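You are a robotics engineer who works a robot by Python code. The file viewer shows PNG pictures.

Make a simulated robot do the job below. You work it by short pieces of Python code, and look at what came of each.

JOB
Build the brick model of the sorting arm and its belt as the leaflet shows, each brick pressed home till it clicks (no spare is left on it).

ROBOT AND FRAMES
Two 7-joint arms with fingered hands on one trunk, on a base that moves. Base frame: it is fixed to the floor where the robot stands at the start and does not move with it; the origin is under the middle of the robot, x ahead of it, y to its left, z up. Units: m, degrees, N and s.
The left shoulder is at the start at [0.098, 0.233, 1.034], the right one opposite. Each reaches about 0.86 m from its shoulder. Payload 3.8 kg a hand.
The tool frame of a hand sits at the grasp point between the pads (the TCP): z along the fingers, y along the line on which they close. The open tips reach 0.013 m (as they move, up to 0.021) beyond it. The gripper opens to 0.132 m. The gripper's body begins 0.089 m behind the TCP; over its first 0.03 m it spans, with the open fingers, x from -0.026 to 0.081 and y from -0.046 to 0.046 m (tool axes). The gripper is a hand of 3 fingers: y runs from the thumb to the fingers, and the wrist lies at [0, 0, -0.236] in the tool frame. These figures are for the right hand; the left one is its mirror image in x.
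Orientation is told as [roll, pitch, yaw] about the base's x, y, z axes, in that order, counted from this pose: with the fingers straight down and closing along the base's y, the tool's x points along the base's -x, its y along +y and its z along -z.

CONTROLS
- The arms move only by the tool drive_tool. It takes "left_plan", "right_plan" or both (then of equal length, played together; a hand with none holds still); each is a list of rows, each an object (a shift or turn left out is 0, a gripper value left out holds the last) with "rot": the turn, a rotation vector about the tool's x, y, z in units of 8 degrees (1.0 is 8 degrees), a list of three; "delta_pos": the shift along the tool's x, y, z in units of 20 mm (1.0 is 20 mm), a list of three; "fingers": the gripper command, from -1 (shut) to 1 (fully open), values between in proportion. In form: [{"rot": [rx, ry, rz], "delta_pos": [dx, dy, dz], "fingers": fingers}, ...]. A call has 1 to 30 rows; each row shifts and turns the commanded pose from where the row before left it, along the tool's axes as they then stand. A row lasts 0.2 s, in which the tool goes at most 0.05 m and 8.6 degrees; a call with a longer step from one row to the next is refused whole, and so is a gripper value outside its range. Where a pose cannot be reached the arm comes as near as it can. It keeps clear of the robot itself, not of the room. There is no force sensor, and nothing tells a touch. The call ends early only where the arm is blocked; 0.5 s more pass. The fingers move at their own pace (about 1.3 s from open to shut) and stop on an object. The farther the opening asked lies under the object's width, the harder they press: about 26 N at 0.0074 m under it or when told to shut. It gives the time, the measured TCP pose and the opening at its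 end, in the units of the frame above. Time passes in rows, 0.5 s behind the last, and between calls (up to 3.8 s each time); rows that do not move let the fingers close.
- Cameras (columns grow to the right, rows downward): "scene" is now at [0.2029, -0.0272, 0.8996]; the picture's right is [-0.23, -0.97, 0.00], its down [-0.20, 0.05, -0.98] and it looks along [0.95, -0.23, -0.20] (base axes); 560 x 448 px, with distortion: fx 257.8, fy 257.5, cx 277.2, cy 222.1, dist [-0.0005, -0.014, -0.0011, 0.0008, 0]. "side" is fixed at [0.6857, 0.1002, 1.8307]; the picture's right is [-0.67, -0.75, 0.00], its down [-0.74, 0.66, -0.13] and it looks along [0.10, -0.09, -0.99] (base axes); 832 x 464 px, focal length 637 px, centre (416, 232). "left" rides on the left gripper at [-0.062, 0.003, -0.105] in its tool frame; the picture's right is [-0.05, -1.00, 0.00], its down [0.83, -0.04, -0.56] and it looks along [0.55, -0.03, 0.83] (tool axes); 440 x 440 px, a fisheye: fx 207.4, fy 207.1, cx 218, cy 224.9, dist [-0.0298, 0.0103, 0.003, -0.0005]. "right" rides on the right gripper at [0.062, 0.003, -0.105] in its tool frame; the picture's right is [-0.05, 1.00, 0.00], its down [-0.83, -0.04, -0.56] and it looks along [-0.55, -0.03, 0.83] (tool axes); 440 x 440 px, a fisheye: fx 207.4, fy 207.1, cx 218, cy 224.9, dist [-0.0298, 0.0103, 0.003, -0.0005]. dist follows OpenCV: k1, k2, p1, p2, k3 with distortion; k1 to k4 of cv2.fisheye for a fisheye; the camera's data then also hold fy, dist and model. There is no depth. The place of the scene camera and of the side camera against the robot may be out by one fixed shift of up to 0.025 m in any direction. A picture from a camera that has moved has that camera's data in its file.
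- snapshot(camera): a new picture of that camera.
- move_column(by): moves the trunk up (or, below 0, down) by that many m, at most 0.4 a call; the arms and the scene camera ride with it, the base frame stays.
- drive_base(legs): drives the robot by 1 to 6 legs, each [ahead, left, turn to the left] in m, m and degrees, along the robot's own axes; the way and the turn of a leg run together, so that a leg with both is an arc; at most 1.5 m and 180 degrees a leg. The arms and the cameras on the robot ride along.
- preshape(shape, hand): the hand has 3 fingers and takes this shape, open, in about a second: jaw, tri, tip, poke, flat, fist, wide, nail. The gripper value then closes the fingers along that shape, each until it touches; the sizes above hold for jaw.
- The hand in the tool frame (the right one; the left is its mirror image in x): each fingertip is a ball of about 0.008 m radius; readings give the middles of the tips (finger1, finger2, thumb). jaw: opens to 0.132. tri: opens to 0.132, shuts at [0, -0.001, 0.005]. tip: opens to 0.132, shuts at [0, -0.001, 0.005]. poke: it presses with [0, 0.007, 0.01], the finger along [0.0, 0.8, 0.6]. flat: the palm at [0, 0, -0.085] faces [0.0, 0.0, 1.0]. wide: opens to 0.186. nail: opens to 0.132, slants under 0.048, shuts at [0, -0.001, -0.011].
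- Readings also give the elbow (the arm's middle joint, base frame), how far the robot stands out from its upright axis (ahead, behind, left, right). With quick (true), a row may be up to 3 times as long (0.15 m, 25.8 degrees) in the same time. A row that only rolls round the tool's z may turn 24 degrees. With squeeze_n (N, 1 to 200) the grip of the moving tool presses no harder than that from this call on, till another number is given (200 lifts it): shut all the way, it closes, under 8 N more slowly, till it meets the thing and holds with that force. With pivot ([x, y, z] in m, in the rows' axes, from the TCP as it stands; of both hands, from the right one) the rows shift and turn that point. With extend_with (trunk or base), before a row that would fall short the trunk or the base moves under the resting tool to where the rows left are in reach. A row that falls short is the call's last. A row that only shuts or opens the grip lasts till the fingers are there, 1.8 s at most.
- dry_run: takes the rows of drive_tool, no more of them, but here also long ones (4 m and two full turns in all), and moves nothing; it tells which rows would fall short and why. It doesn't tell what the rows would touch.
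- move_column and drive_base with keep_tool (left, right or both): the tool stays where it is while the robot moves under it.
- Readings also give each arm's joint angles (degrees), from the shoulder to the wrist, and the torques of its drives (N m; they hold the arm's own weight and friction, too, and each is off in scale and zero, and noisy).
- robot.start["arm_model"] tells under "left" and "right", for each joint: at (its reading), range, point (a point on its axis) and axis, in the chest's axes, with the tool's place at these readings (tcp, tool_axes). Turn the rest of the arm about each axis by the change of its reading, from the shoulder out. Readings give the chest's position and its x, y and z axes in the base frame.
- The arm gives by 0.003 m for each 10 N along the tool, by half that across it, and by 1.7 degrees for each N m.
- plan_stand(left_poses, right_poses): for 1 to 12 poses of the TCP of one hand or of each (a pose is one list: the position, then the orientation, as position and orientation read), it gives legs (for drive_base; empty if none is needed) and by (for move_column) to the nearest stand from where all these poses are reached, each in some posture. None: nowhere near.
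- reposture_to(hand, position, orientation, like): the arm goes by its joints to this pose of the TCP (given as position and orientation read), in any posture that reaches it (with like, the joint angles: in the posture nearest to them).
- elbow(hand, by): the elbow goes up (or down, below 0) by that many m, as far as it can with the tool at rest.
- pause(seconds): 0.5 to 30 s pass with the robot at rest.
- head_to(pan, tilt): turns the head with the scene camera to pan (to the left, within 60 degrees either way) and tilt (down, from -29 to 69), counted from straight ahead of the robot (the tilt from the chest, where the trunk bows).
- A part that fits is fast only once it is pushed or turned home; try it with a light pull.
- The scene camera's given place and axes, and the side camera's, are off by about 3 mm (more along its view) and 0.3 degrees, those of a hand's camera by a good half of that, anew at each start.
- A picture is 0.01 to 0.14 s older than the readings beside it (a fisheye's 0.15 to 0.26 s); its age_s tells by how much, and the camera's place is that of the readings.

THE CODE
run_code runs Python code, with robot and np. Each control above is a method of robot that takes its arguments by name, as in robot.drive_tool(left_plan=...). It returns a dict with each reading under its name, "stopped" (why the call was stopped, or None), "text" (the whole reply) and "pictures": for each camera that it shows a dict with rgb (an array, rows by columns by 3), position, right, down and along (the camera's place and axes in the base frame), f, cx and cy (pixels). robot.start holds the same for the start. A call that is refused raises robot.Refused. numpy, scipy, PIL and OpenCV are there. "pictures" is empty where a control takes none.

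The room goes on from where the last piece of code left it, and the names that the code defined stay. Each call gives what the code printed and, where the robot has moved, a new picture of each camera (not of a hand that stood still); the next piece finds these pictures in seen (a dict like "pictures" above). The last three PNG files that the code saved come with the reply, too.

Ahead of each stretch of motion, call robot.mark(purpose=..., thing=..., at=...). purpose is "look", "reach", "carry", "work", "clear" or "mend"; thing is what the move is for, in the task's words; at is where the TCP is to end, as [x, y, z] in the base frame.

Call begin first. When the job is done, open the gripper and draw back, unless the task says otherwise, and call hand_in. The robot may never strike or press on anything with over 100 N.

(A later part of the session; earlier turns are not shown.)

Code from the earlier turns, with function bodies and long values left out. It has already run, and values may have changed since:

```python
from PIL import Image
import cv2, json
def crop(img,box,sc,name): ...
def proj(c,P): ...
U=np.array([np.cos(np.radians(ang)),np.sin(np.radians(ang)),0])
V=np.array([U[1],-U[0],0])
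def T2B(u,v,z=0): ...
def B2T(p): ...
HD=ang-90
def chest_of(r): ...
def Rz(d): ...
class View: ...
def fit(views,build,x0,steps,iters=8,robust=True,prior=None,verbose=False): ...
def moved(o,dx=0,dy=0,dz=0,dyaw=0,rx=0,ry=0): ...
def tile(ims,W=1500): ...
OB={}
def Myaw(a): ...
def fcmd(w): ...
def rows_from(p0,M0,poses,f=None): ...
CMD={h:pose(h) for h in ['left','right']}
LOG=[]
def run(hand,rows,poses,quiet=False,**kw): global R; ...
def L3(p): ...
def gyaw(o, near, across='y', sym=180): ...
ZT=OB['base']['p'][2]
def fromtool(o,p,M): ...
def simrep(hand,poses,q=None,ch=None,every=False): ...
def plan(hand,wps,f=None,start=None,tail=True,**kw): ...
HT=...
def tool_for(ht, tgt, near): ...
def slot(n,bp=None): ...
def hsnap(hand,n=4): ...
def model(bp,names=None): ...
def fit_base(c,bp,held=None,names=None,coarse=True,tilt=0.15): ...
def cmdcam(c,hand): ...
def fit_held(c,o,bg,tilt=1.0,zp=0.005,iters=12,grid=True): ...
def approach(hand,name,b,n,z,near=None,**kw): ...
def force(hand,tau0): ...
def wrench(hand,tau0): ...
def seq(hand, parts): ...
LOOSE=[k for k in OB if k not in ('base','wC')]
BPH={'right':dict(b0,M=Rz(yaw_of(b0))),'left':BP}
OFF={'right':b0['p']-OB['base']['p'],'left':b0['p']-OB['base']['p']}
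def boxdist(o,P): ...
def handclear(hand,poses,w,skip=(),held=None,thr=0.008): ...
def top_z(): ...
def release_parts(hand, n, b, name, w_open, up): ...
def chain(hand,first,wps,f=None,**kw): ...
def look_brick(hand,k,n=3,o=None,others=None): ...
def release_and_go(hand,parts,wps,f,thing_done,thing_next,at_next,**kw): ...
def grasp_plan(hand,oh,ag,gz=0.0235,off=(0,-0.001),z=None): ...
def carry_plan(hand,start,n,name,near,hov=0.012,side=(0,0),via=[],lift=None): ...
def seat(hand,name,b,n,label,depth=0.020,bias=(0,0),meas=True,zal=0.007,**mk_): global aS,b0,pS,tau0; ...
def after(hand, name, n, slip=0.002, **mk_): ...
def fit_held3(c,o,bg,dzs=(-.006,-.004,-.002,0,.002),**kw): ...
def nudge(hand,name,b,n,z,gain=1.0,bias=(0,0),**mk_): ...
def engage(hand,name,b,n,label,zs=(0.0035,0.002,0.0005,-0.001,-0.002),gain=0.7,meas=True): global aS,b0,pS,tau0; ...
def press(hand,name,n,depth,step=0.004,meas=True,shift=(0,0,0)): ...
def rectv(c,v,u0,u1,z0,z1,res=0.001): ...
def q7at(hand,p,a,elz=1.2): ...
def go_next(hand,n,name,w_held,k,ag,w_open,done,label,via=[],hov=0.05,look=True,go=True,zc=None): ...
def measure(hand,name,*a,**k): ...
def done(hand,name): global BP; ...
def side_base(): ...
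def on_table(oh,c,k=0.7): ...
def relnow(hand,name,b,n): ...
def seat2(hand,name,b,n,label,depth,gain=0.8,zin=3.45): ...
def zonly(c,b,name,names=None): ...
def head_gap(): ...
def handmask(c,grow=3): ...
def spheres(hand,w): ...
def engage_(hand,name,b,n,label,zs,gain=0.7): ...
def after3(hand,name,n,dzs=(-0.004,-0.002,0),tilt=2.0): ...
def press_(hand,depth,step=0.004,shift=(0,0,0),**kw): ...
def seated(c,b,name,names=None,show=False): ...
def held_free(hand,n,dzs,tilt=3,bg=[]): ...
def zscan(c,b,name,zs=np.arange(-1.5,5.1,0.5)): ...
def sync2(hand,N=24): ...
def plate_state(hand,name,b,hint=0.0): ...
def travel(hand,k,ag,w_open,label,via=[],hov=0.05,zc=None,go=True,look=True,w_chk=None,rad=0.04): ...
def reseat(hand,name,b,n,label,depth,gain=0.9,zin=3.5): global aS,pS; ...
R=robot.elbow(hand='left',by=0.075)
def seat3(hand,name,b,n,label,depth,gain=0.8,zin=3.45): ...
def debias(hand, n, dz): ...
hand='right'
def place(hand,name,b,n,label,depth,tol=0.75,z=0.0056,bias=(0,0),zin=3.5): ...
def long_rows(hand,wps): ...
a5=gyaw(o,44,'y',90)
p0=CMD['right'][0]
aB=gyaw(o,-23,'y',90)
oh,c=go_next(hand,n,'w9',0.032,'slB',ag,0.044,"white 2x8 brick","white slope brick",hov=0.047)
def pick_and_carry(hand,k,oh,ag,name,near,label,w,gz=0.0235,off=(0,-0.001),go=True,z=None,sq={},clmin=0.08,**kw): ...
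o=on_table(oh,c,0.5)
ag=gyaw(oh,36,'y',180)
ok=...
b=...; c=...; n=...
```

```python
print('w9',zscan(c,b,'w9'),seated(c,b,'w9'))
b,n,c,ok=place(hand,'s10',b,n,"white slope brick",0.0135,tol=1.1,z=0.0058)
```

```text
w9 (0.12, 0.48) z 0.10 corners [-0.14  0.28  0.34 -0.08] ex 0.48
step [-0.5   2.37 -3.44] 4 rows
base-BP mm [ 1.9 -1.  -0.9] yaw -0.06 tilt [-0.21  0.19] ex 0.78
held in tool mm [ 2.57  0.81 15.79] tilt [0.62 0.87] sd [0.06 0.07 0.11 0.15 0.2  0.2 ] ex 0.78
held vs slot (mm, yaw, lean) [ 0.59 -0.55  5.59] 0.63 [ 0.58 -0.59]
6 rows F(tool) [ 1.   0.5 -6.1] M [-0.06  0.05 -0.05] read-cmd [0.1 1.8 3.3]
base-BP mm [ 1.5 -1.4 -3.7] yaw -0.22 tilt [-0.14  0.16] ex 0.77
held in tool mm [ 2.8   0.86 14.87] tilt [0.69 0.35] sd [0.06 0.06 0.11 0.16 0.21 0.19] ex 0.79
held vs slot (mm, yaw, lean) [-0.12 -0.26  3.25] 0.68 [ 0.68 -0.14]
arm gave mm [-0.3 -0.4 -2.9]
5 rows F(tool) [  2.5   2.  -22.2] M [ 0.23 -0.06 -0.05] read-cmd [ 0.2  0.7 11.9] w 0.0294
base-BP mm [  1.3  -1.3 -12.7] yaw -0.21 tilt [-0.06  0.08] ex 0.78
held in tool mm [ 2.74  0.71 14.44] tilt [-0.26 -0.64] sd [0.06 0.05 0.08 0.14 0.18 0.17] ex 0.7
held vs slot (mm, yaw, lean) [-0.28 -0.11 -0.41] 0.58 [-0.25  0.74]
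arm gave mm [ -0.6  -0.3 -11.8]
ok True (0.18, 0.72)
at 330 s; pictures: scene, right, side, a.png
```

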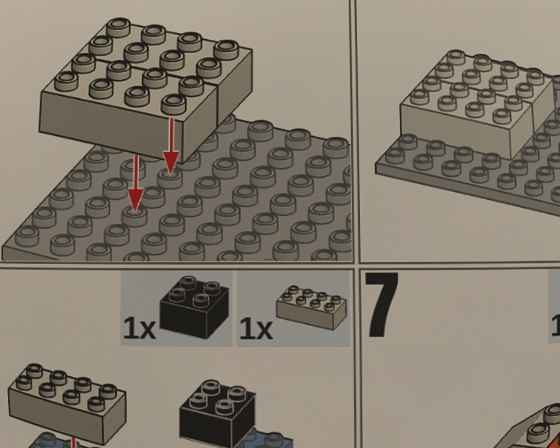

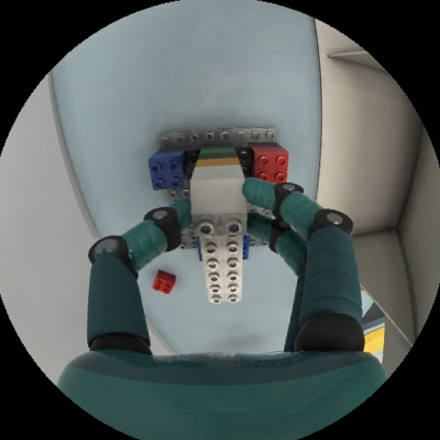

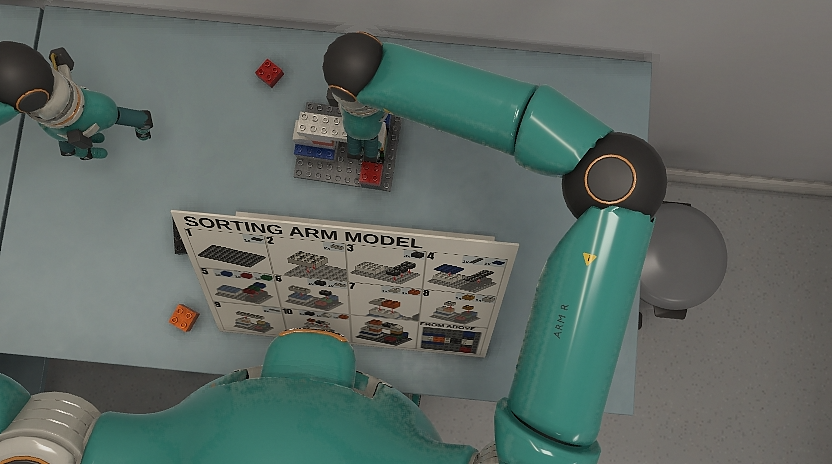

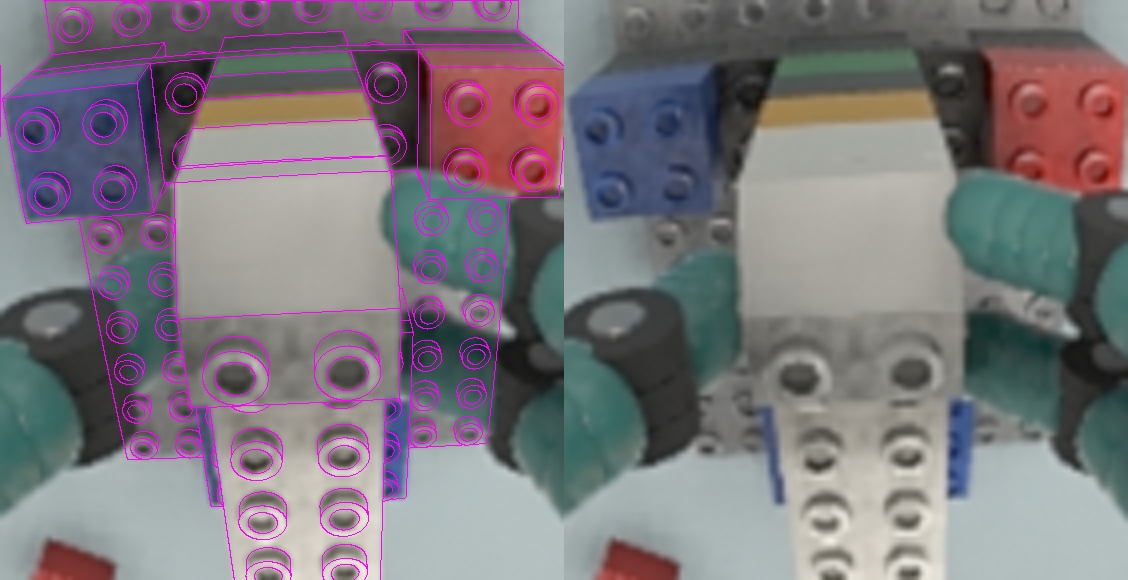

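```python
done(hand,'s10')
ch0=chest_of(R);p0=CMD['right'][0];a5=gyaw(OB['k5'],44,'y',90);aB=gyaw(OB['orB'],-23,'y',90);print(a5,aB)
def shifted(ch,d): return (ch[0]+d,)+tuple(ch[1:])
for back in (0,0.07,0.09,0.11):
    print('--- back',back);d=-back*V;ch=shifted(ch0,d);o=OB['k5'];t=slot('k10',BPH['right'])
    r1,p1=plan('right',[(p0+[0,0,0.06],87),(T2B(0.12,0.36,0.94),60),(o['p']+[0,0,0.08]-d,a5)]);q,_=simrep('right',p1)
    st=(p1[-1][0]+d,p1[-1][1]);r2,p2=plan('right',[(o['p']+[0,0,0.022],a5)],start=st);q,_=simrep('right',p2,q=q,ch=ch)
    r3,p3=plan('right',[(o['p']+[0,0,0.1],a5),(T2B(0.11,0.37,0.97),60),(t['p']+[0,0,0.06],87),(t['p']+[0,0,0.008],87)],start=p2[-1]);simrep('right',p3,q=q,ch=ch)
    if back==0: continue
    o=OB['orB'];t=slot('o10',BPH['right']);st=(CMD['left'][0]+d,CMD['left'][1])
    for aB_ in (aB,aB+90):
        r1,p1=plan('left',[(T2B(0.78,0.12,0.90),aB_),(o['p']+[0,0,0.06],aB_),(o['p']+[0,0,0.022],aB_)],start=st);q,_=simrep('left',p1,ch=ch);handclear('left',p1[-6:],0.046,skip=['orB'])
        r3,p3=plan('left',[(o['p']+[0,0,0.08],aB_),(T2B(0.79,0.15,0.93),aB_),(T2B(0.78,0.37,0.97),60),(t['p']+[0,0,0.06],87),(t['p']+[0,0,0.008],87)],start=p1[-1]);simrep('left',p3,q=q,ch=ch)
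```

```text
44.357767687740996 -23.165531078463886
--- back 0
right 20 rows; min clear [161. 163. 146.] end [277. 192. 166.] max e 0.6 end elbow [-0.0701 -0.0949  1.2495] swivel 25 q [ 101.  125. -111.  144.  -97.   64.   84.] margin [52. 22. 36.  0. 67. 38. 88.]
right 6 rows; min clear [277. 180. 166.] end [277. 180. 166.] max e 0.0 end elbow [-0.075  -0.0495  1.2442] swivel 35 q [  96.  116. -119.  141. -108.   53.   92.] margin [70. 24. 28.  0. 56. 54. 80.]
right 23 rows; min clear [149. 162. 151.] end [149. 162. 170.] max e 0.0 end elbow [0.2089 0.2673 1.2301] swivel 22 q [115.  36. -95.  86. -76.  73.  74.] margin [52. 22. 29.  1. 59. 37. 82.]
--- back 0.07
right 19 rows; min clear [160. 166. 152.] end [278. 173. 166.] max e 0.0 end elbow [-0.0732 -0.0242  1.2473] swivel 25 q [ 103.  113. -109.  133.  -91.   64.   85.] margin [52. 34. 38. 11. 73. 38. 87.]
right 6 rows; min clear [337. 180. 166.] end [337. 180. 166.] max e 0.0 end elbow [-0.0713 -0.0598  1.2367] swivel 32 q [  97.  106. -114.  130.  -99.   54.   90.] margin [68. 36. 33. 12. 65. 54. 82.]
right 23 rows; min clear [143. 131. 151.] end [143. 131. 170.] max e 0.0 end elbow [0.2442 0.2018 1.2119] swivel 22 q [113.  29. -95.  65. -72.  76.  60.] margin [53. 35. 34. 12. 67. 35. 83.]
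left 13 rows; min clear [315. 115.  71.] end [315. 115.  71.] max e 43.0 end elbow [0.9168 0.1007 1.2812] swivel 47 q [ 124.   71. -143.  144. -121.   44.  -11.] margin [ 46.  48.   4.   0.  43.  45. 124.]
  hand clear mm: {'leaf': np.float64(10.5)}
left 26 rows; min clear [224. 117.  71.] end [224. 164. 172.] max e 48.3 end elbow [0.6742 0.1767 1.2946] swivel 62 q [ 132.   26. -134.   69.  -35.   57.   37.] margin [ 20.  49.   0.   0.  46.  54. 117.]
left 13 rows; min clear [314. 115.  71.] end [314. 115.  71.] max e 43.3 end elbow [0.9124 0.103  1.2848] swivel 48 q [ 125.   70. -145.  144. -122.   43.   80.] margin [45. 48.  2.  0. 42. 45. 92.]
  hand clear mm: {'leaf': np.float64(24.3)}
left 22 rows; min clear [215. 117.  71.] end [215. 162. 172.] max e 48.3 end elbow [0.6911 0.1824 1.2834] swivel 54 q [ 128.   28. -126.   69.  -43.   60.   41.] margin [20. 51.  0.  0. 46. 51. 94.]
--- back 0.09
right 18 rows; min clear [161. 167. 153.] end [278. 172. 166.] max e 0.0 end elbow [-0.0714 -0.0058  1.2466] swivel 25 q [ 103.  109. -108.  129.  -90.   64.   85.] margin [52. 38. 39. 15. 74. 38. 87.]
right 6 rows; min clear [354. 180. 166.] end [354. 180. 166.] max e 0.0 end elbow [-0.0684 -0.0641  1.2344] swivel 32 q [  97.  103. -113.  126.  -97.   54.   89.] margin [68. 39. 34. 15. 67. 54. 83.]
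right 23 rows; min clear [139. 122. 151.] end [139. 122. 170.] max e 0.0 end elbow [0.2595 0.1822 1.2044] swivel 22 q [113.  26. -95.  57. -71.  78.  55.] margin [53. 38. 35. 15. 69. 33. 84.]
left 13 rows; min clear [337. 125.  72.] end [337. 125.  73.] max e 14.5 end elbow [0.9559 0.0576 1.2373] swivel 33 q [ 110.   79. -123.  144. -113.   55.  -23.] margin [ 48.  50.  24.   0.  51.  45. 123.]
  hand clear mm: {'leaf': np.float64(10.5)}
left 26 rows; min clear [197. 127.  72.] end [197. 149. 172.] max e 20.3 end elbow [0.6939 0.1707 1.2585] swivel 47 q [ 124.   28. -120.   62.  -49.   65.   40.] margin [ 39.  51.  21.   0.  54.  46. 116.]
left 13 rows; min clear [336. 125.  73.] end [336. 125.  73.] max e 14.7 end elbow [0.9522 0.0602 1.2424] swivel 34 q [ 111.   78. -125.  144. -114.   54.   68.] margin [ 47.  51.  22.   0.  50.  45. 104.]
  hand clear mm: {'leaf': np.float64(24.2)}
left 22 rows; min clear [193. 127.  72.] end [193. 147. 172.] max e 19.9 end elbow [0.6995 0.1725 1.2527] swivel 44 q [ 122.   29. -117.   62.  -52.   67.   42.] margin [ 36.  52.  18.   0.  54.  44. 106.]
--- back 0.11
right 18 rows; min clear [160. 167. 152.] end [277. 174. 168.] max e 0.0 end elbow [-0.0686  0.012   1.2457] swivel 25 q [ 104.  106. -108.  126.  -88.   64.   84.] margin [52. 41. 39. 18. 76. 38. 88.]
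right 6 rows; min clear [369. 180. 166.] end [369. 180. 166.] max e 0.0 end elbow [-0.0648 -0.0688  1.2321] swivel 32 q [  97.  100. -112.  123.  -94.   54.   87.] margin [68. 42. 35. 19. 70. 53. 85.]
right 23 rows; min clear [137. 113. 151.] end [137. 113. 170.] max e 0.0 end elbow [0.2794 0.1613 1.1949] swivel 22 q [112.  22. -95.  47. -70.  80.  49.] margin [54. 41. 36. 19. 71. 32. 86.]
left 13 rows; min clear [351. 125.  73.] end [351. 125.  73.] max e 0.0 end elbow [0.9572 0.038  1.2317] swivel 31 q [ 107.   79. -119.  140. -109.   56.  -27.] margin [ 48.  53.  28.   2.  55.  45. 122.]
  hand clear mm: {'leaf': np.float64(10.5)}
left 26 rows; min clear [176. 131.  73.] end [176. 134. 172.] max e 0.0 end elbow [0.6903 0.1568 1.2321] swivel 40 q [ 119.   27. -113.   53.  -54.   71.   38.] margin [ 47.  50.  29.   1.  57.  40. 115.]
left 13 rows; min clear [350. 125.  73.] end [350. 125.  73.] max e 0.0 end elbow [0.9532 0.0408 1.2377] swivel 33 q [ 110.   78. -122.  140. -110.   55.   63.] margin [ 47.  53.  25.   2.  54.  45. 109.]
  hand clear mm: {'leaf': np.float64(24.2)}
left 22 rows; min clear [172. 131.  73.] end [172. 132. 172.] max e 0.0 end elbow [0.6937 0.1579 1.2277] swivel 37 q [ 118.   27. -110.   53.  -57.   72.   39.] margin [ 45.  50.  26.   1.  57.  39. 110.]
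at 330 s; pictures: none, as the robot has not moved
```

```python
parts,p0,a0=release_parts(hand,n,None,'s10',0.046,0);o=moved(OB['k5'],*OFF[hand]);zc=top_z()+0.028;pe=o['p']+[0,0,0.046];ag=a5
wps=[(np.r_[p0[:2],zc],a0),(T2B(0.34,0.38,zc),80),(T2B(0.13,0.35,0.90),62),(T2B(0.078,0.2,0.856),ag),(pe,ag)]
rows,poses,pm=chain(hand,parts,wps,f=fcmd(0.046),rad=0.035);q,cl_=simrep(hand,poses);c1=handclear(hand,pm,0.046)
print(robot.dry_run(right_plan=rows)['text'][:300])
if cl_[:2].min()>0.078 and min(c1.values())>0.001:
    release_and_go(hand,parts,wps,fcmd(0.046),"white slope brick","black 2x2 brick",o['p']+[0,0,0.022],rad=0.035);oh,c=look_brick(hand,'k5')
```

```text
right 23 rows; min clear [158. 152. 148.] end [277. 186. 167.] max e 0.0 end elbow [-0.0728 -0.0703  1.2498] swivel 31 q [  96.  120. -114.  142. -103.   57.   88.] margin [53. 27. 33.  2. 61. 39. 83.]
  hand clear mm: {'s10': np.float64(6.3)}
every row is in reach
right fingertips at the last pose, as now bent (base frame): [[0.461, -0.071, 0.84], [0.485, -0.073, 0.84], [0.471, -0.114, 0.841]]
right T [0.0736 0.1279 0.845 ] yaw 44.5 err mm [0.1 2.1 0.5] rot err [ 0.1   0.1  -0.15] w 0.047 stopped None
  q [96.6, 121.2, -114.8, 143.6, -104.0, 57.1, 88.6] elbow [-0.0735 -0.0718  1.2504] clear [0.274 0.185 0.165] chest [0.615, 0.3404, 1.1505] t 335.7
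  tips [[0.0121, 0.0309, 0.005], [-0.0117, 0.0308, 0.0048], [0.0004, -0.0318, 0.004]] tau [2.61, 1.64, 2.81, 1.38, -0.14, 0.02, 0.11]
k5 seen-expected mm [ 1.2 -2.4 -0.2] dyaw -0.63 ex [0.59] z 0.7983
at 336 s; pictures: scene, right, side, a.png
```

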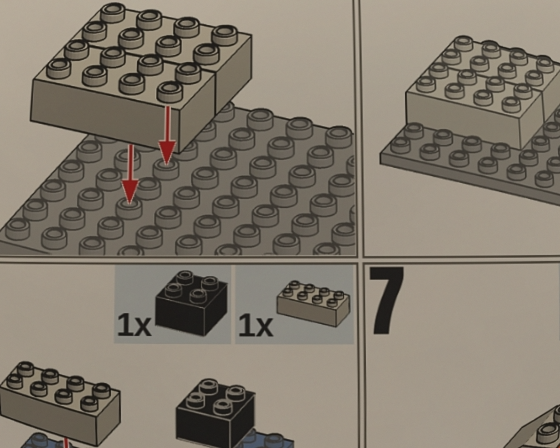

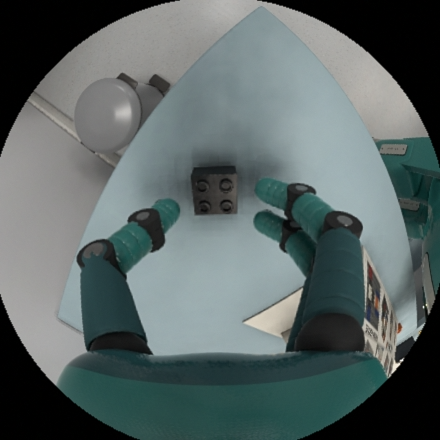

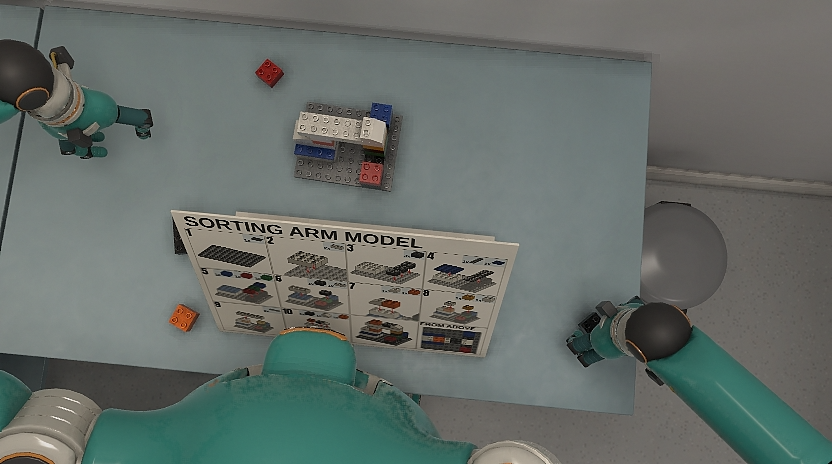

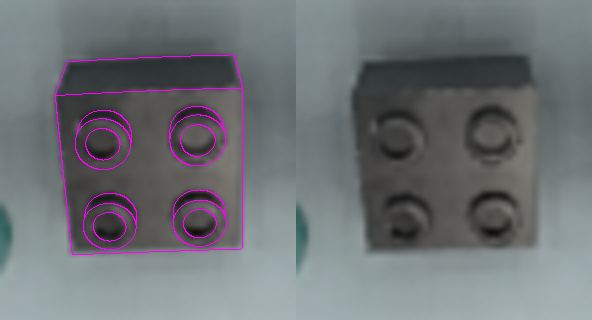

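```python
o=on_table(oh,c);ag=gyaw(oh,44,'y',90)
r1,p1,g,n=grasp_plan(hand,o,ag,0.0222,(0.0016,-0.0008),ZT)
t=slot('k10',BPH[hand]);p,a=tool_for(n,t,87);p=p+BPH[hand]['M']@[-0.004,0,0];zc=top_z()+0.02+n['p'][2]
wps=[(g+[0,0,0.028],ag),(T2B(0.08,0.22,0.875),ag+4),(T2B(0.13,0.36,0.935),62),(T2B(0.33,0.38,zc),80),(np.r_[p[:2],zc],a),(p+[0,0,0.008],a)]
r2,p2=plan(hand,wps,start=p1[-1],rad=0.024);q,cl_=simrep(hand,p1+p2);c2=handclear(hand,p2,0.028,skip=['k5'],held=n);print(len(r2),a)
if cl_[:2].min()>0.08 and min(c2.values())>0.001 and len(r2)<=30:
    robot.mark(purpose="reach",thing="black 2x2 brick",at=L3(g));run(hand,r1,p1,quiet=True);print('width',R[hand+'_width'])
    if not R['stopped'] and 0.022<R[hand+'_width']<0.035:
        HT[hand]=n;LOOSE.remove('k5');robot.mark(purpose="carry",thing="black 2x2 brick",at=L3(p));run(hand,r2,p2)
        if not R['stopped']: b,n,c=measure(hand,'k10',BPH[hand])
```

```text
right 25 rows; min clear [157. 162. 151.] end [157. 174. 169.] max e 0.0 end elbow [0.2119 0.2668 1.2422] swivel 22 q [118.  36. -94.  86. -73.  75.  75.] margin [50. 28. 29.  2. 56. 37. 79.]
  hand clear mm: {'w9': np.float64(4.0), 's10': np.float64(3.3)}
21 86.64837658594567
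width 0.0283
right T [0.4784 0.3843 0.9362] yaw 86.6 err mm [-0.1  1.6 -0. ] rot err [-0.2  -0.3   0.04] w 0.0283 stopped None
  q [117.9, 36.1, -93.7, 86.7, -73.2, 74.9, 75.2] elbow [0.2113 0.2709 1.245 ] clear [0.155 0.174 0.169] chest [0.616, 0.3382, 1.1481] t 343.1
  tips [[0.0124, 0.0219, 0.0047], [-0.0127, 0.0215, 0.005], [-0.0004, -0.0208, 0.0027]] tau [16.61, 5.36, 4.91, -0.65, -0.22, 0.05, 0.15]
base-BP mm [-1.3 -1.   0.8] yaw -0.01 tilt [-0.06  0.51] ex 0.67
held in tool mm [ 0.54 -0.74 22.03] tilt [0.25 1.66] sd [0.08 0.07 0.11 0.13 0.14 0.22] ex 0.69
held vs slot (mm, yaw, lean) [-6.11  0.89  6.66] -0.53 [ 0.52 -1.23]
at 343 s; pictures: scene, right, side, a.png
```

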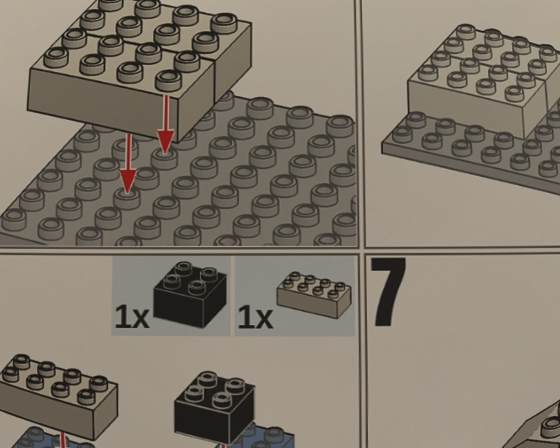

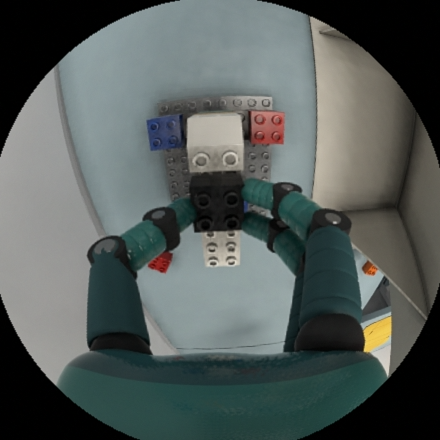

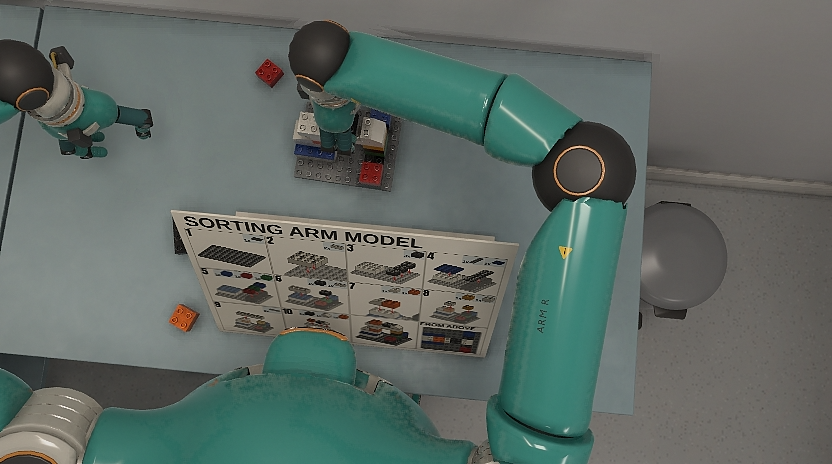

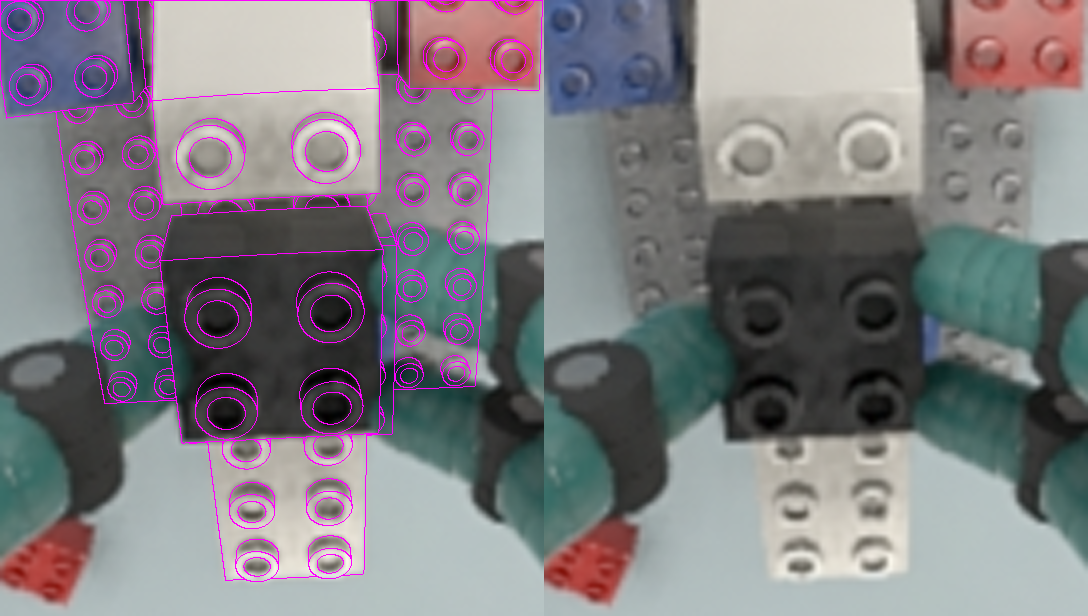

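```python
n=debias(hand,n,0.0006)
b,n,c=nudge(hand,'k10',b,n,0.0062,bias=(-0.0003,0))
```

```text
step [ 5.52 -0.84 -1.06] 4 rows
base-BP mm [-0.8 -1.1  1.3] yaw -0.06 tilt [-0.19  0.26] ex 0.66
held in tool mm [ 1.04 -0.67 21.41] tilt [-0.2   1.69] sd [0.1  0.08 0.14 0.13 0.13 0.18] ex 0.8
held vs slot (mm, yaw, lean) [-0.32 -0.59  5.79] 0.26 [-0.16 -1.37]
at 344 s; pictures: scene, right, side, a.png
```

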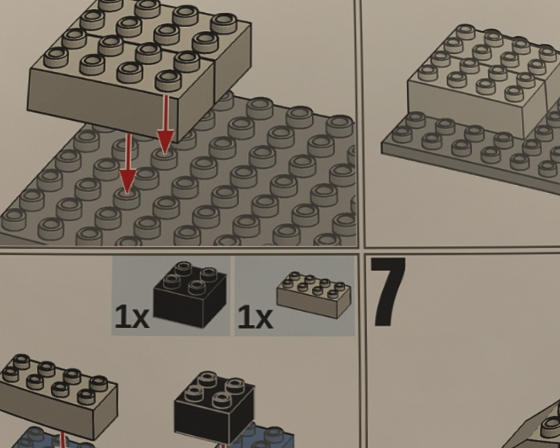

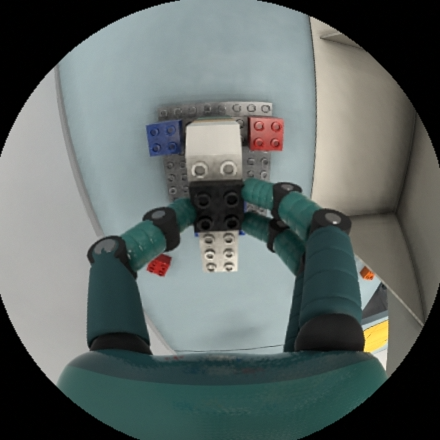

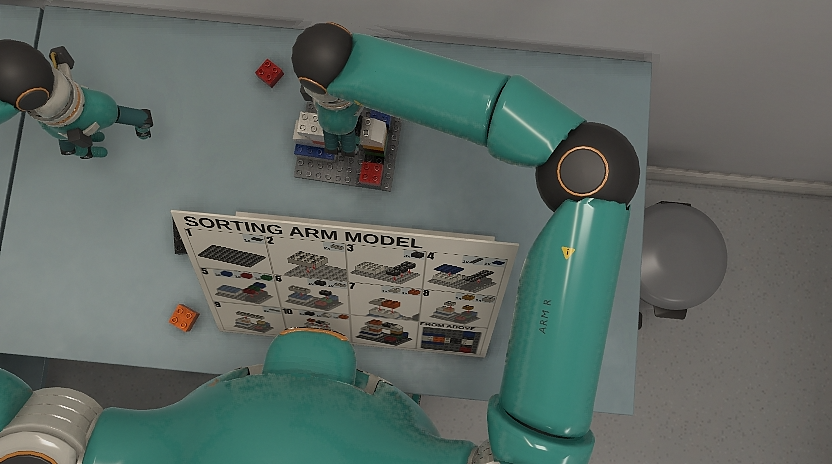

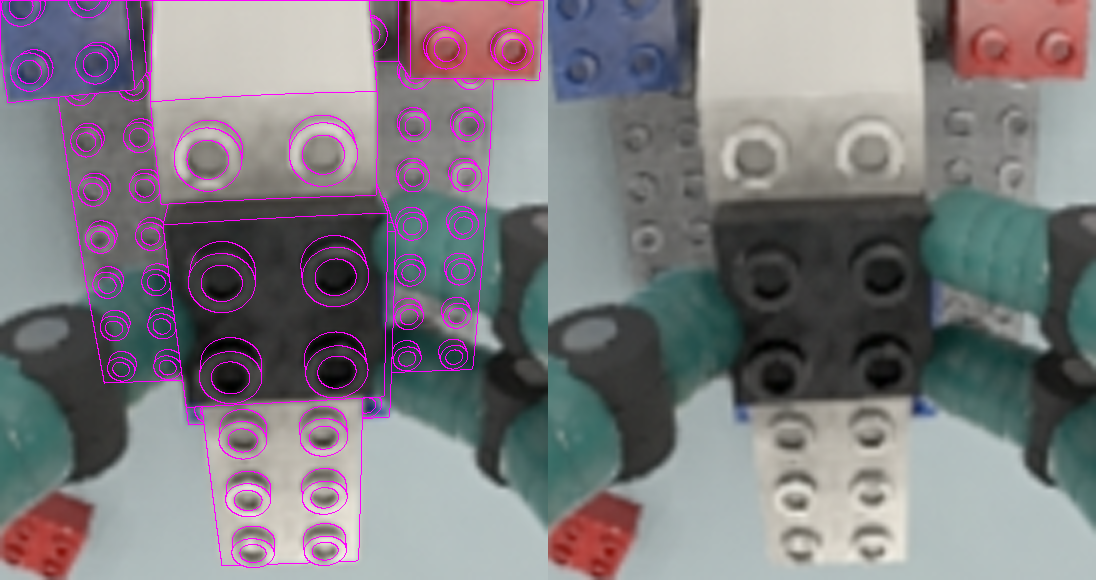

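```python
n=debias(hand,n,0.0003)
b,n,c,ok=seat3(hand,'k10',b,n,"black 2x2 brick",0.014,gain=0.8,zin=3.4);print(ok,zscan(c,b,'k10'))
```

```text
6 rows F(tool) [ 2.3  0.1 -8.9] M [-0.22 -0.36 -0.02] read-cmd [1.5 0.5 3.2]
base-BP mm [-1.4 -0.3 -2.6] yaw -0.17 tilt [-0.15  0.26] ex 0.69
held in tool mm [ 1.82 -0.44 20.09] tilt [-1.01  0.68] sd [0.05 0.05 0.04 0.09 0.12 0.16] ex 0.86
held vs slot (mm, yaw, lean) [0.75 0.63 4.33] 0.04 [-0.96 -0.39]
arm gave mm [-0.5  0.8 -3.8]
NOT ENTERED?
False (3.53, 0.81)
at 345 s; pictures: scene, side, a.png
```

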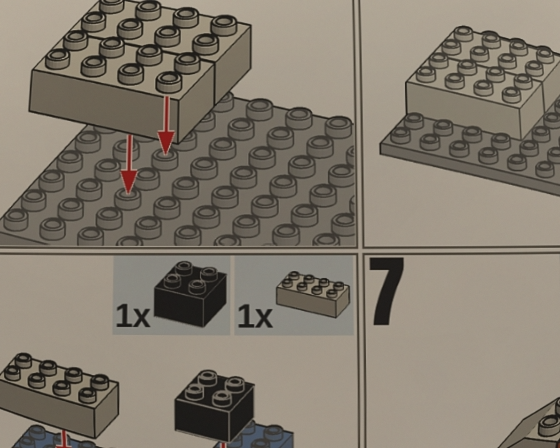

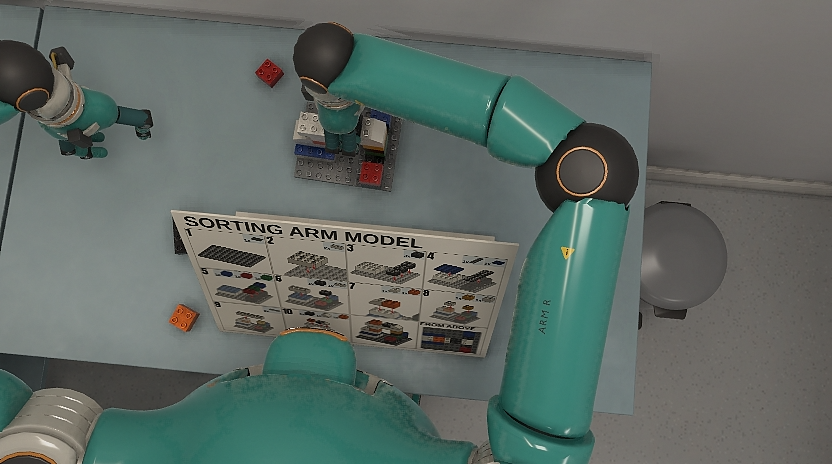

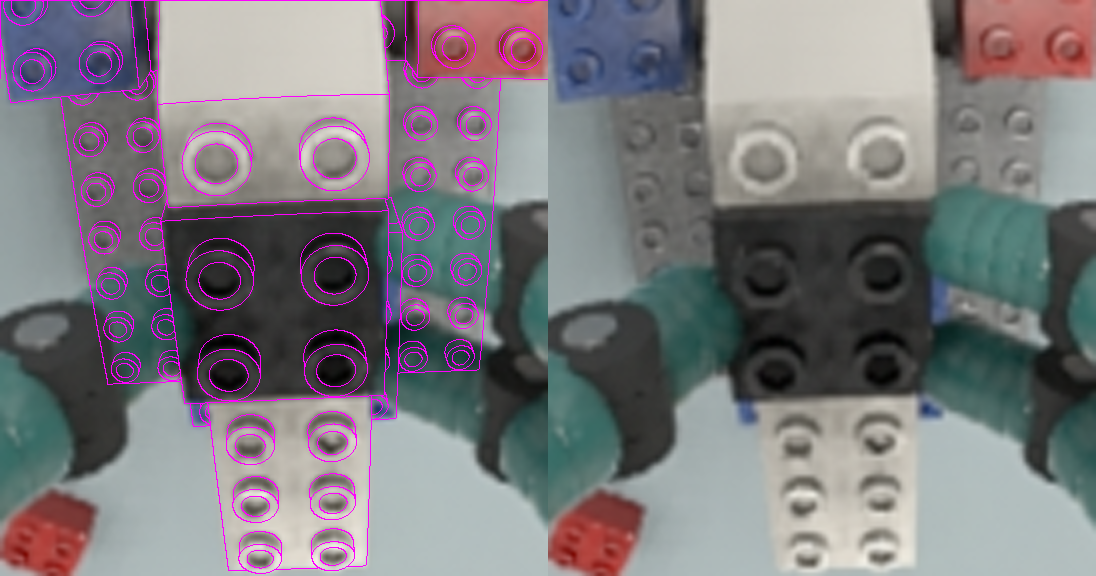

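```python
c=hsnap(hand,10);fm=handmask(c,2);ok_=fromtool(n,*CMD[hand]);t=slot('k10',b)
def fit_one(o,bg,free):
    v=View(c,[o],mask=fm);Mo=b['M']
    def ob(x):
        y=np.zeros(4);y[free]=x;return moved(o,*(Mo@y[:3]),y[3])
    st=np.array([.0003,.0003,.0003,.5])[free];x,s_,ex=fit([v],lambda x:[ob(x)]+bg,[0]*len(free),list(st),iters=12);return np.round(np.array(x)*np.array([1e3,1e3,1e3,1])[free],2),np.round(ex[0],3),round(float(np.sum(v.res([ob(x)]+bg)[0]**2)))
for k in ('s10','w9'): print(k,fit_one(slot(k,b),[o_ for o_ in model(b) if o_.get('name')!=k]+[moved(t,0,0,0.0035)],[0,1,2,3]))
for z in (2.8,3.2,3.6,3.9): print('k10 at z',z,fit_one(moved(t,0,0,z/1000),model(b),[0,1,3]))
crop(c['rgb'],(180,150,260,245),12,'a.png')
```

```text
s10 (array([ 0.08,  0.01, -0.1 , -0.26]), np.float64(0.83), 473321)
w9 (array([-0.17,  0.12, -0.16,  0.14]), np.float64(0.83), 1099893)
k10 at z 2.8 (array([-0.49,  0.63,  0.21]), np.float64(0.84), 305070)
k10 at z 3.2 (array([-0.24,  0.59,  0.26]), np.float64(0.84), 304526)
k10 at z 3.6 (array([0.03, 0.55, 0.28]), np.float64(0.85), 295592)
k10 at z 3.9 (array([0.29, 0.53, 0.4 ]), np.float64(0.85), 293635)
at 345 s; pictures: a.png
```

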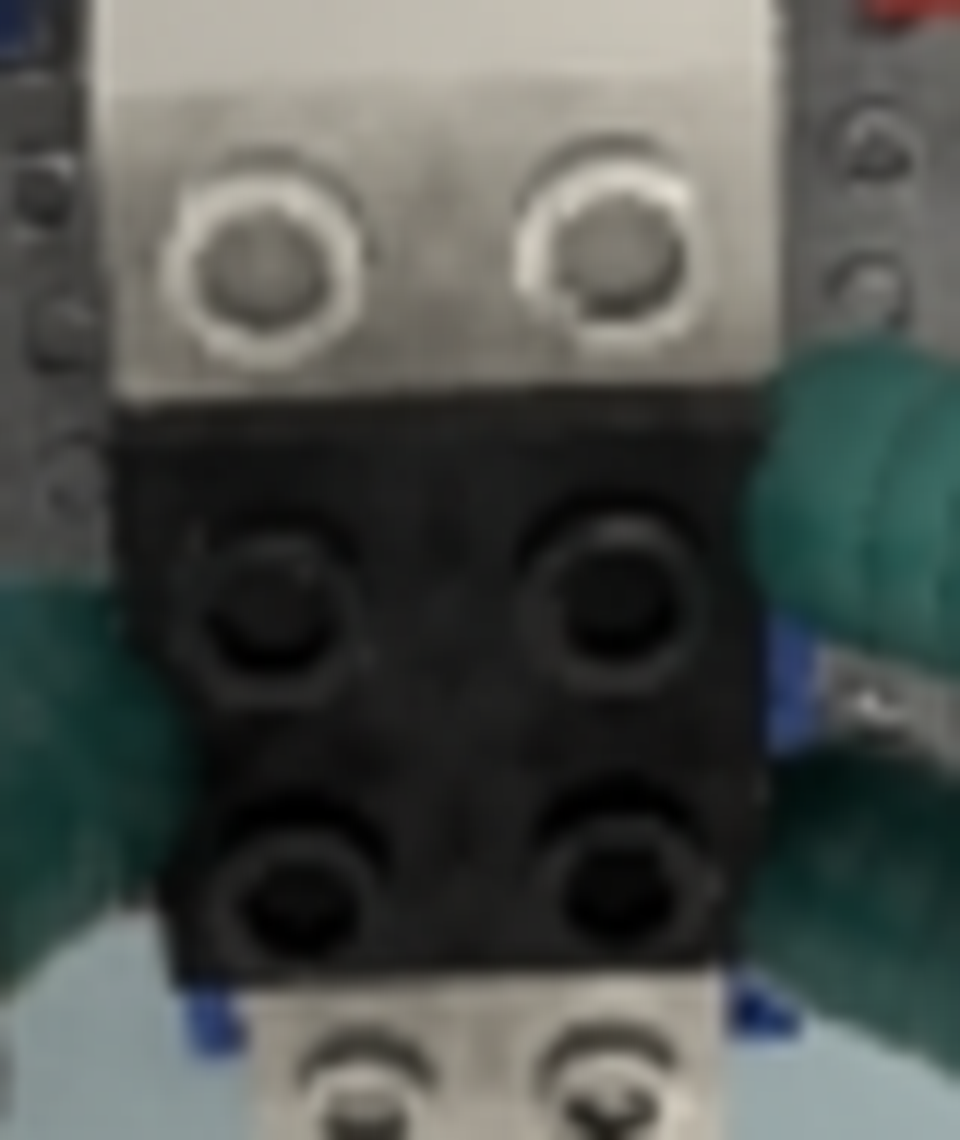

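```python
p,M=CMD[hand];o_=moved(t,*(b['M']@[0.0001,0.0007,0.0037]));n=dict(o_,p=M.T@(o_['p']-p),M=M.T@Rz(0.1)@o_['M']);HT[hand]=n
def fit_level(hand,name,b,zs=(2.8,3.2,3.6,3.9)):
    global c,fm
    c=hsnap(hand,6);fm=handmask(c,2);t=slot(name,b)
    for z in zs: print(name,'at z',z,fit_one(moved(t,0,0,z/1000),model(b),[0,1,3]))
b,n,c,ok=reseat(hand,'k10',b,n,"black 2x2 brick",0.014,gain=1.0,zin=3.5);print(ok)
if not ok: fit_level(hand,'k10',b)
```

```text
F(tool) [ 0.9  0.7 -6.2] M [ 0.09 -0.13 -0.01]
base-BP mm [-1.  -0.3 -1.8] yaw -0.06 tilt [-0.26  0.19] ex 0.68
held in tool mm [ 1.11 -0.69 21.22] tilt [-0.89  1.04] sd [0.12 0.08 0.16 0.12 0.19 0.14] ex 0.83
held vs slot (mm, yaw, lean) [-0.1  -0.08  2.47] 0.23 [-0.97 -0.73]
arm gave mm [-0.2  0.8 -3. ]
5 rows F(tool) [  4.1   0.6 -25.3] M [-0.34 -0.09 -0.13] read-cmd [ 0.3  1.2 11.7] w 0.029
base-BP mm [ -1.6  -0.3 -11. ] yaw -0.03 tilt [-0.02  0.16] ex 0.7
held in tool mm [ 2.36 -0.8  18.77] tilt [-1.41  0.57] sd [0.06 0.06 0.07 0.08 0.16 0.12] ex 0.85
held vs slot (mm, yaw, lean) [1.02 0.05 0.6 ] -0.01 [-1.32 -0.45]
arm gave mm [ -0.8   0.8 -12.3]
(-0.41, 0.83)
False
k10 at z 2.8 (array([-0.05, -0.75,  0.11]), np.float64(0.69), 686951)
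k10 at z 3.2 (array([ 0.46, -0.93,  0.03]), np.float64(0.69), 692927)
k10 at z 3.6 (array([ 0.42, -0.85, -0.04]), np.float64(0.7), 688930)
k10 at z 3.9 (array([ 0.45, -0.82,  0.08]), np.float64(0.7), 690544)
at 348 s; pictures: scene, right, side, a.png
```

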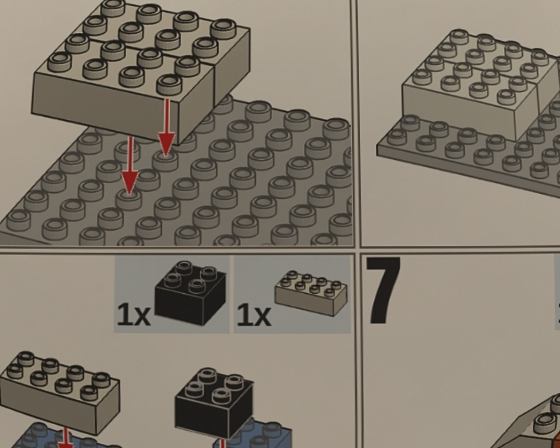

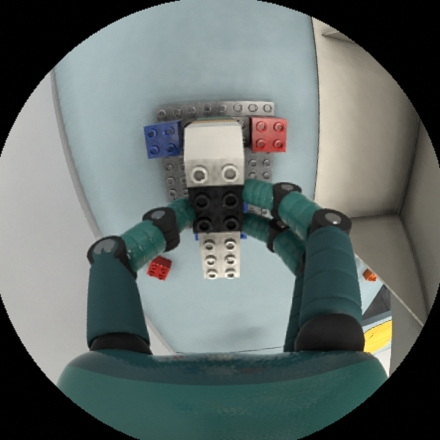

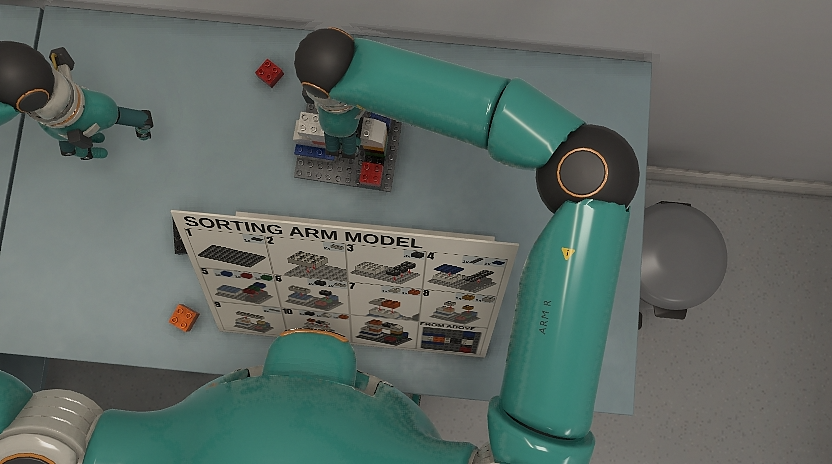

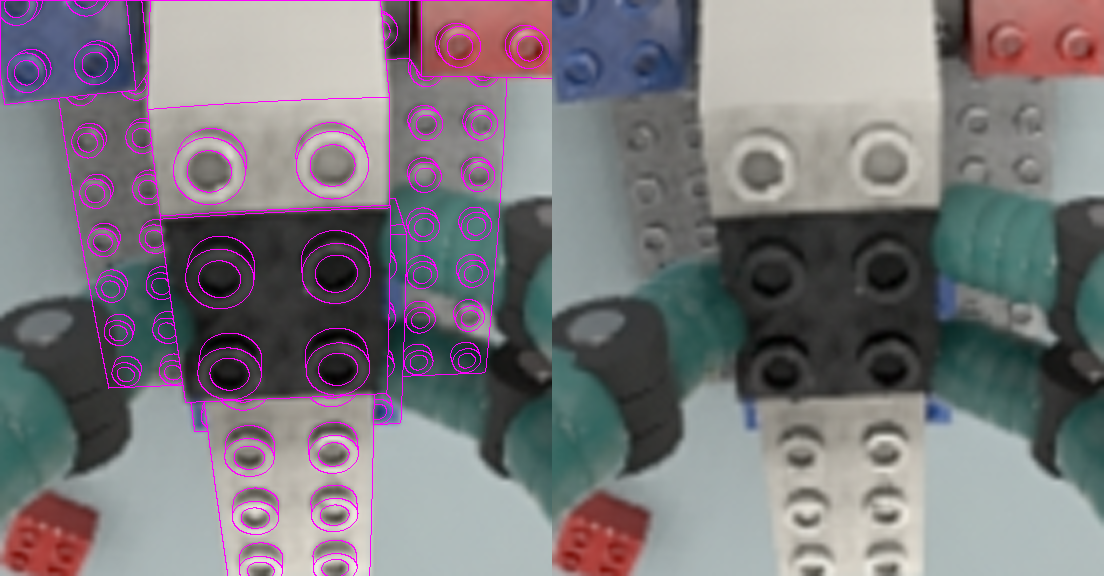

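```python
done(hand,'k10');n=dict(n,p=np.r_[n['p'][:2],0.0198])
parts,p0,a0=release_parts(hand,n,None,'k10',0.046,0);zc=top_z()+0.03;PARK_R=T2B(0.15,0.46,zc+0.01)
rows,poses,pm=chain(hand,parts,[(np.r_[p0[:2],zc+0.005],a0),(PARK_R,120)],rad=0.022);q,cl_=simrep(hand,poses);c1=handclear(hand,pm,0.046)
print('start stood at',B2T([0,0,0]),'HD',HD,'now',B2T([*R['robot x, y, heading'][:2],0]),{k:v for k,v in R.items() if 'stand' in k or 'out' in k})
if cl_[:2].min()>0.08 and min(c1.values())>0.001:
    robot.mark(purpose="clear",thing="black 2x2 brick",at=L3(PARK_R));run(hand,rows,poses)
```

```text
right 17 rows; min clear [151. 165. 168.] end [222. 238. 259.] max e 0.0 end elbow [0.0282 0.1885 1.2361] swivel 17 q [109.  71. -92.  79. -74.  83.  -0.] margin [50. 59. 53. 52. 89. 32. 97.]
  hand clear mm: {'k10': np.float64(5.1)}
start stood at [-0.2086 -0.2612  0.    ] HD -47.10391943006089 now [ 0.4765 -0.1047  0.    ] {"right joints allow a turn about the tool's z of": [100.0, -250.0], 'stands out': [0.551, 0.28, 0.574, 0.337]}
right T [0.1505 0.4595 0.971 ] yaw 119.6 err mm [ 0.   0.7 -0.2] rot err [ 0.1 -0.2  0.4] w 0.0464 stopped None
  q [107.8, 70.9, -91.0, 79.4, -74.2, 82.8, 0.2] elbow [0.0292 0.1897 1.2366] clear [0.223 0.239 0.259] chest [0.6155, 0.3402, 1.152] t 352.5
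  tips [[0.0123, 0.0307, 0.004], [-0.0122, 0.0315, 0.005], [-0.0001, -0.0312, 0.004]] tau [14.7, 3.2, 4.36, -1.35, -0.18, 0.14, 0.1]
at 353 s; pictures: scene, right, side
```

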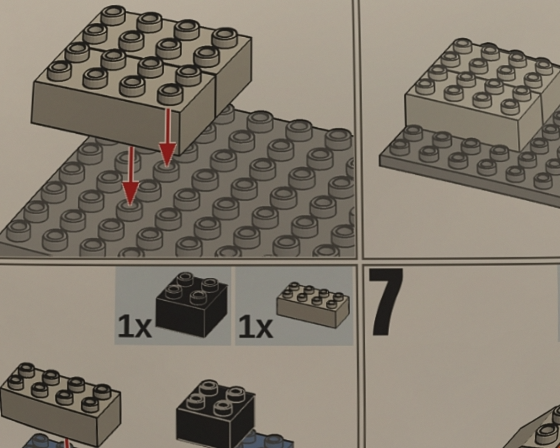

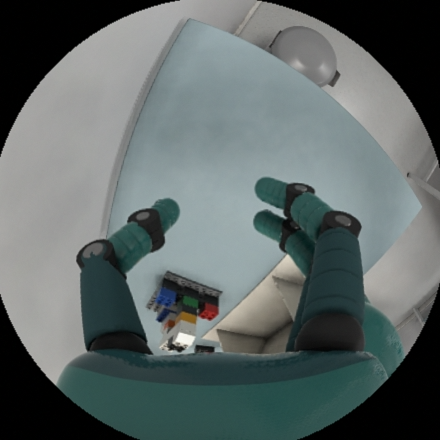

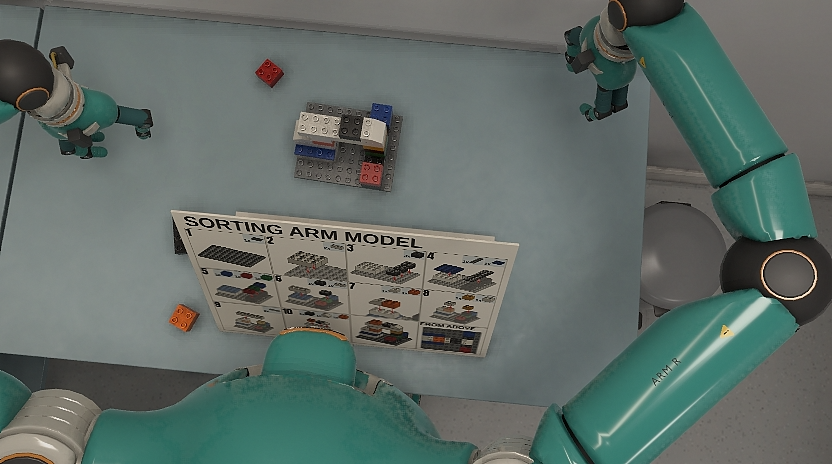

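```python
ims=[]
fp=np.array([T2B(u,v,0) for u,v in [(0.2,-0.38),(0.2,-0.52),(0.75,-0.52),(0.75,-0.38)]]);fp=np.concatenate([np.linspace(fp[i],fp[(i+1)%4],12) for i in range(4)])
for h in ('left','right'):
    cc=hsnap(h,2);sc=2;im=cv2.resize(cc['rgb'],None,fx=sc,fy=sc,interpolation=cv2.INTER_CUBIC)
    cv2.polylines(im,[np.round(proj(cc,fp)*sc).astype(np.int32)],True,(255,0,255),1);ims.append(im)
Image.fromarray(np.concatenate(ims,1)).save('a.png')
seen_=[]
for h,ps,r in LOG:
    x=tuple(np.round(B2T([*r['robot x, y, heading'][:2],0])[:2],2))+(round(r['robot x, y, heading'][2]),)
    if x not in seen_: seen_.append(x)
print(seen_)
for k,v in robot.start['pictures'].items():
    print(k,np.round(B2T(v['position']),2),np.round([np.array(v['along'])@U,np.array(v['along'])@V,v['along'][2]],2))
ims=[]
for k in ('scene','left','right'):
    cc=dict(robot.start['pictures'][k]);im=cv2.resize(np.array(cc['rgb']),None,fx=1.3,fy=1.3,interpolation=cv2.INTER_CUBIC)
    try: cv2.polylines(im,[np.round(proj(cc,fp)*1.3).astype(np.int32)],True,(255,0,255),1)
    except Exception as e: print(e)
    ims.append(im)
Image.fromarray(tile(ims,2000)).save('b.png')
```

```text
[(np.float64(0.43), np.float64(-0.27), -47), (np.float64(0.48), np.float64(-0.1), -47)]
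scene [-0.08 -0.1   0.9 ] [ 0.54  0.81 -0.2 ]
right [-0.09  0.17  1.09] [ 0.39  0.4  -0.83]
left [ 0.3  -0.01  1.14] [-0.43 -0.36 -0.83]
side [0.36 0.13 1.83] [ 0.01  0.13 -0.99]
code172:18: RuntimeWarning: invalid value encountered in cast
  try: cv2.polylines(im,[np.round(proj(cc,fp)*1.3).astype(np.int32)],True,(255,0,255),1)
at 353 s; pictures: a.png, b.png
```

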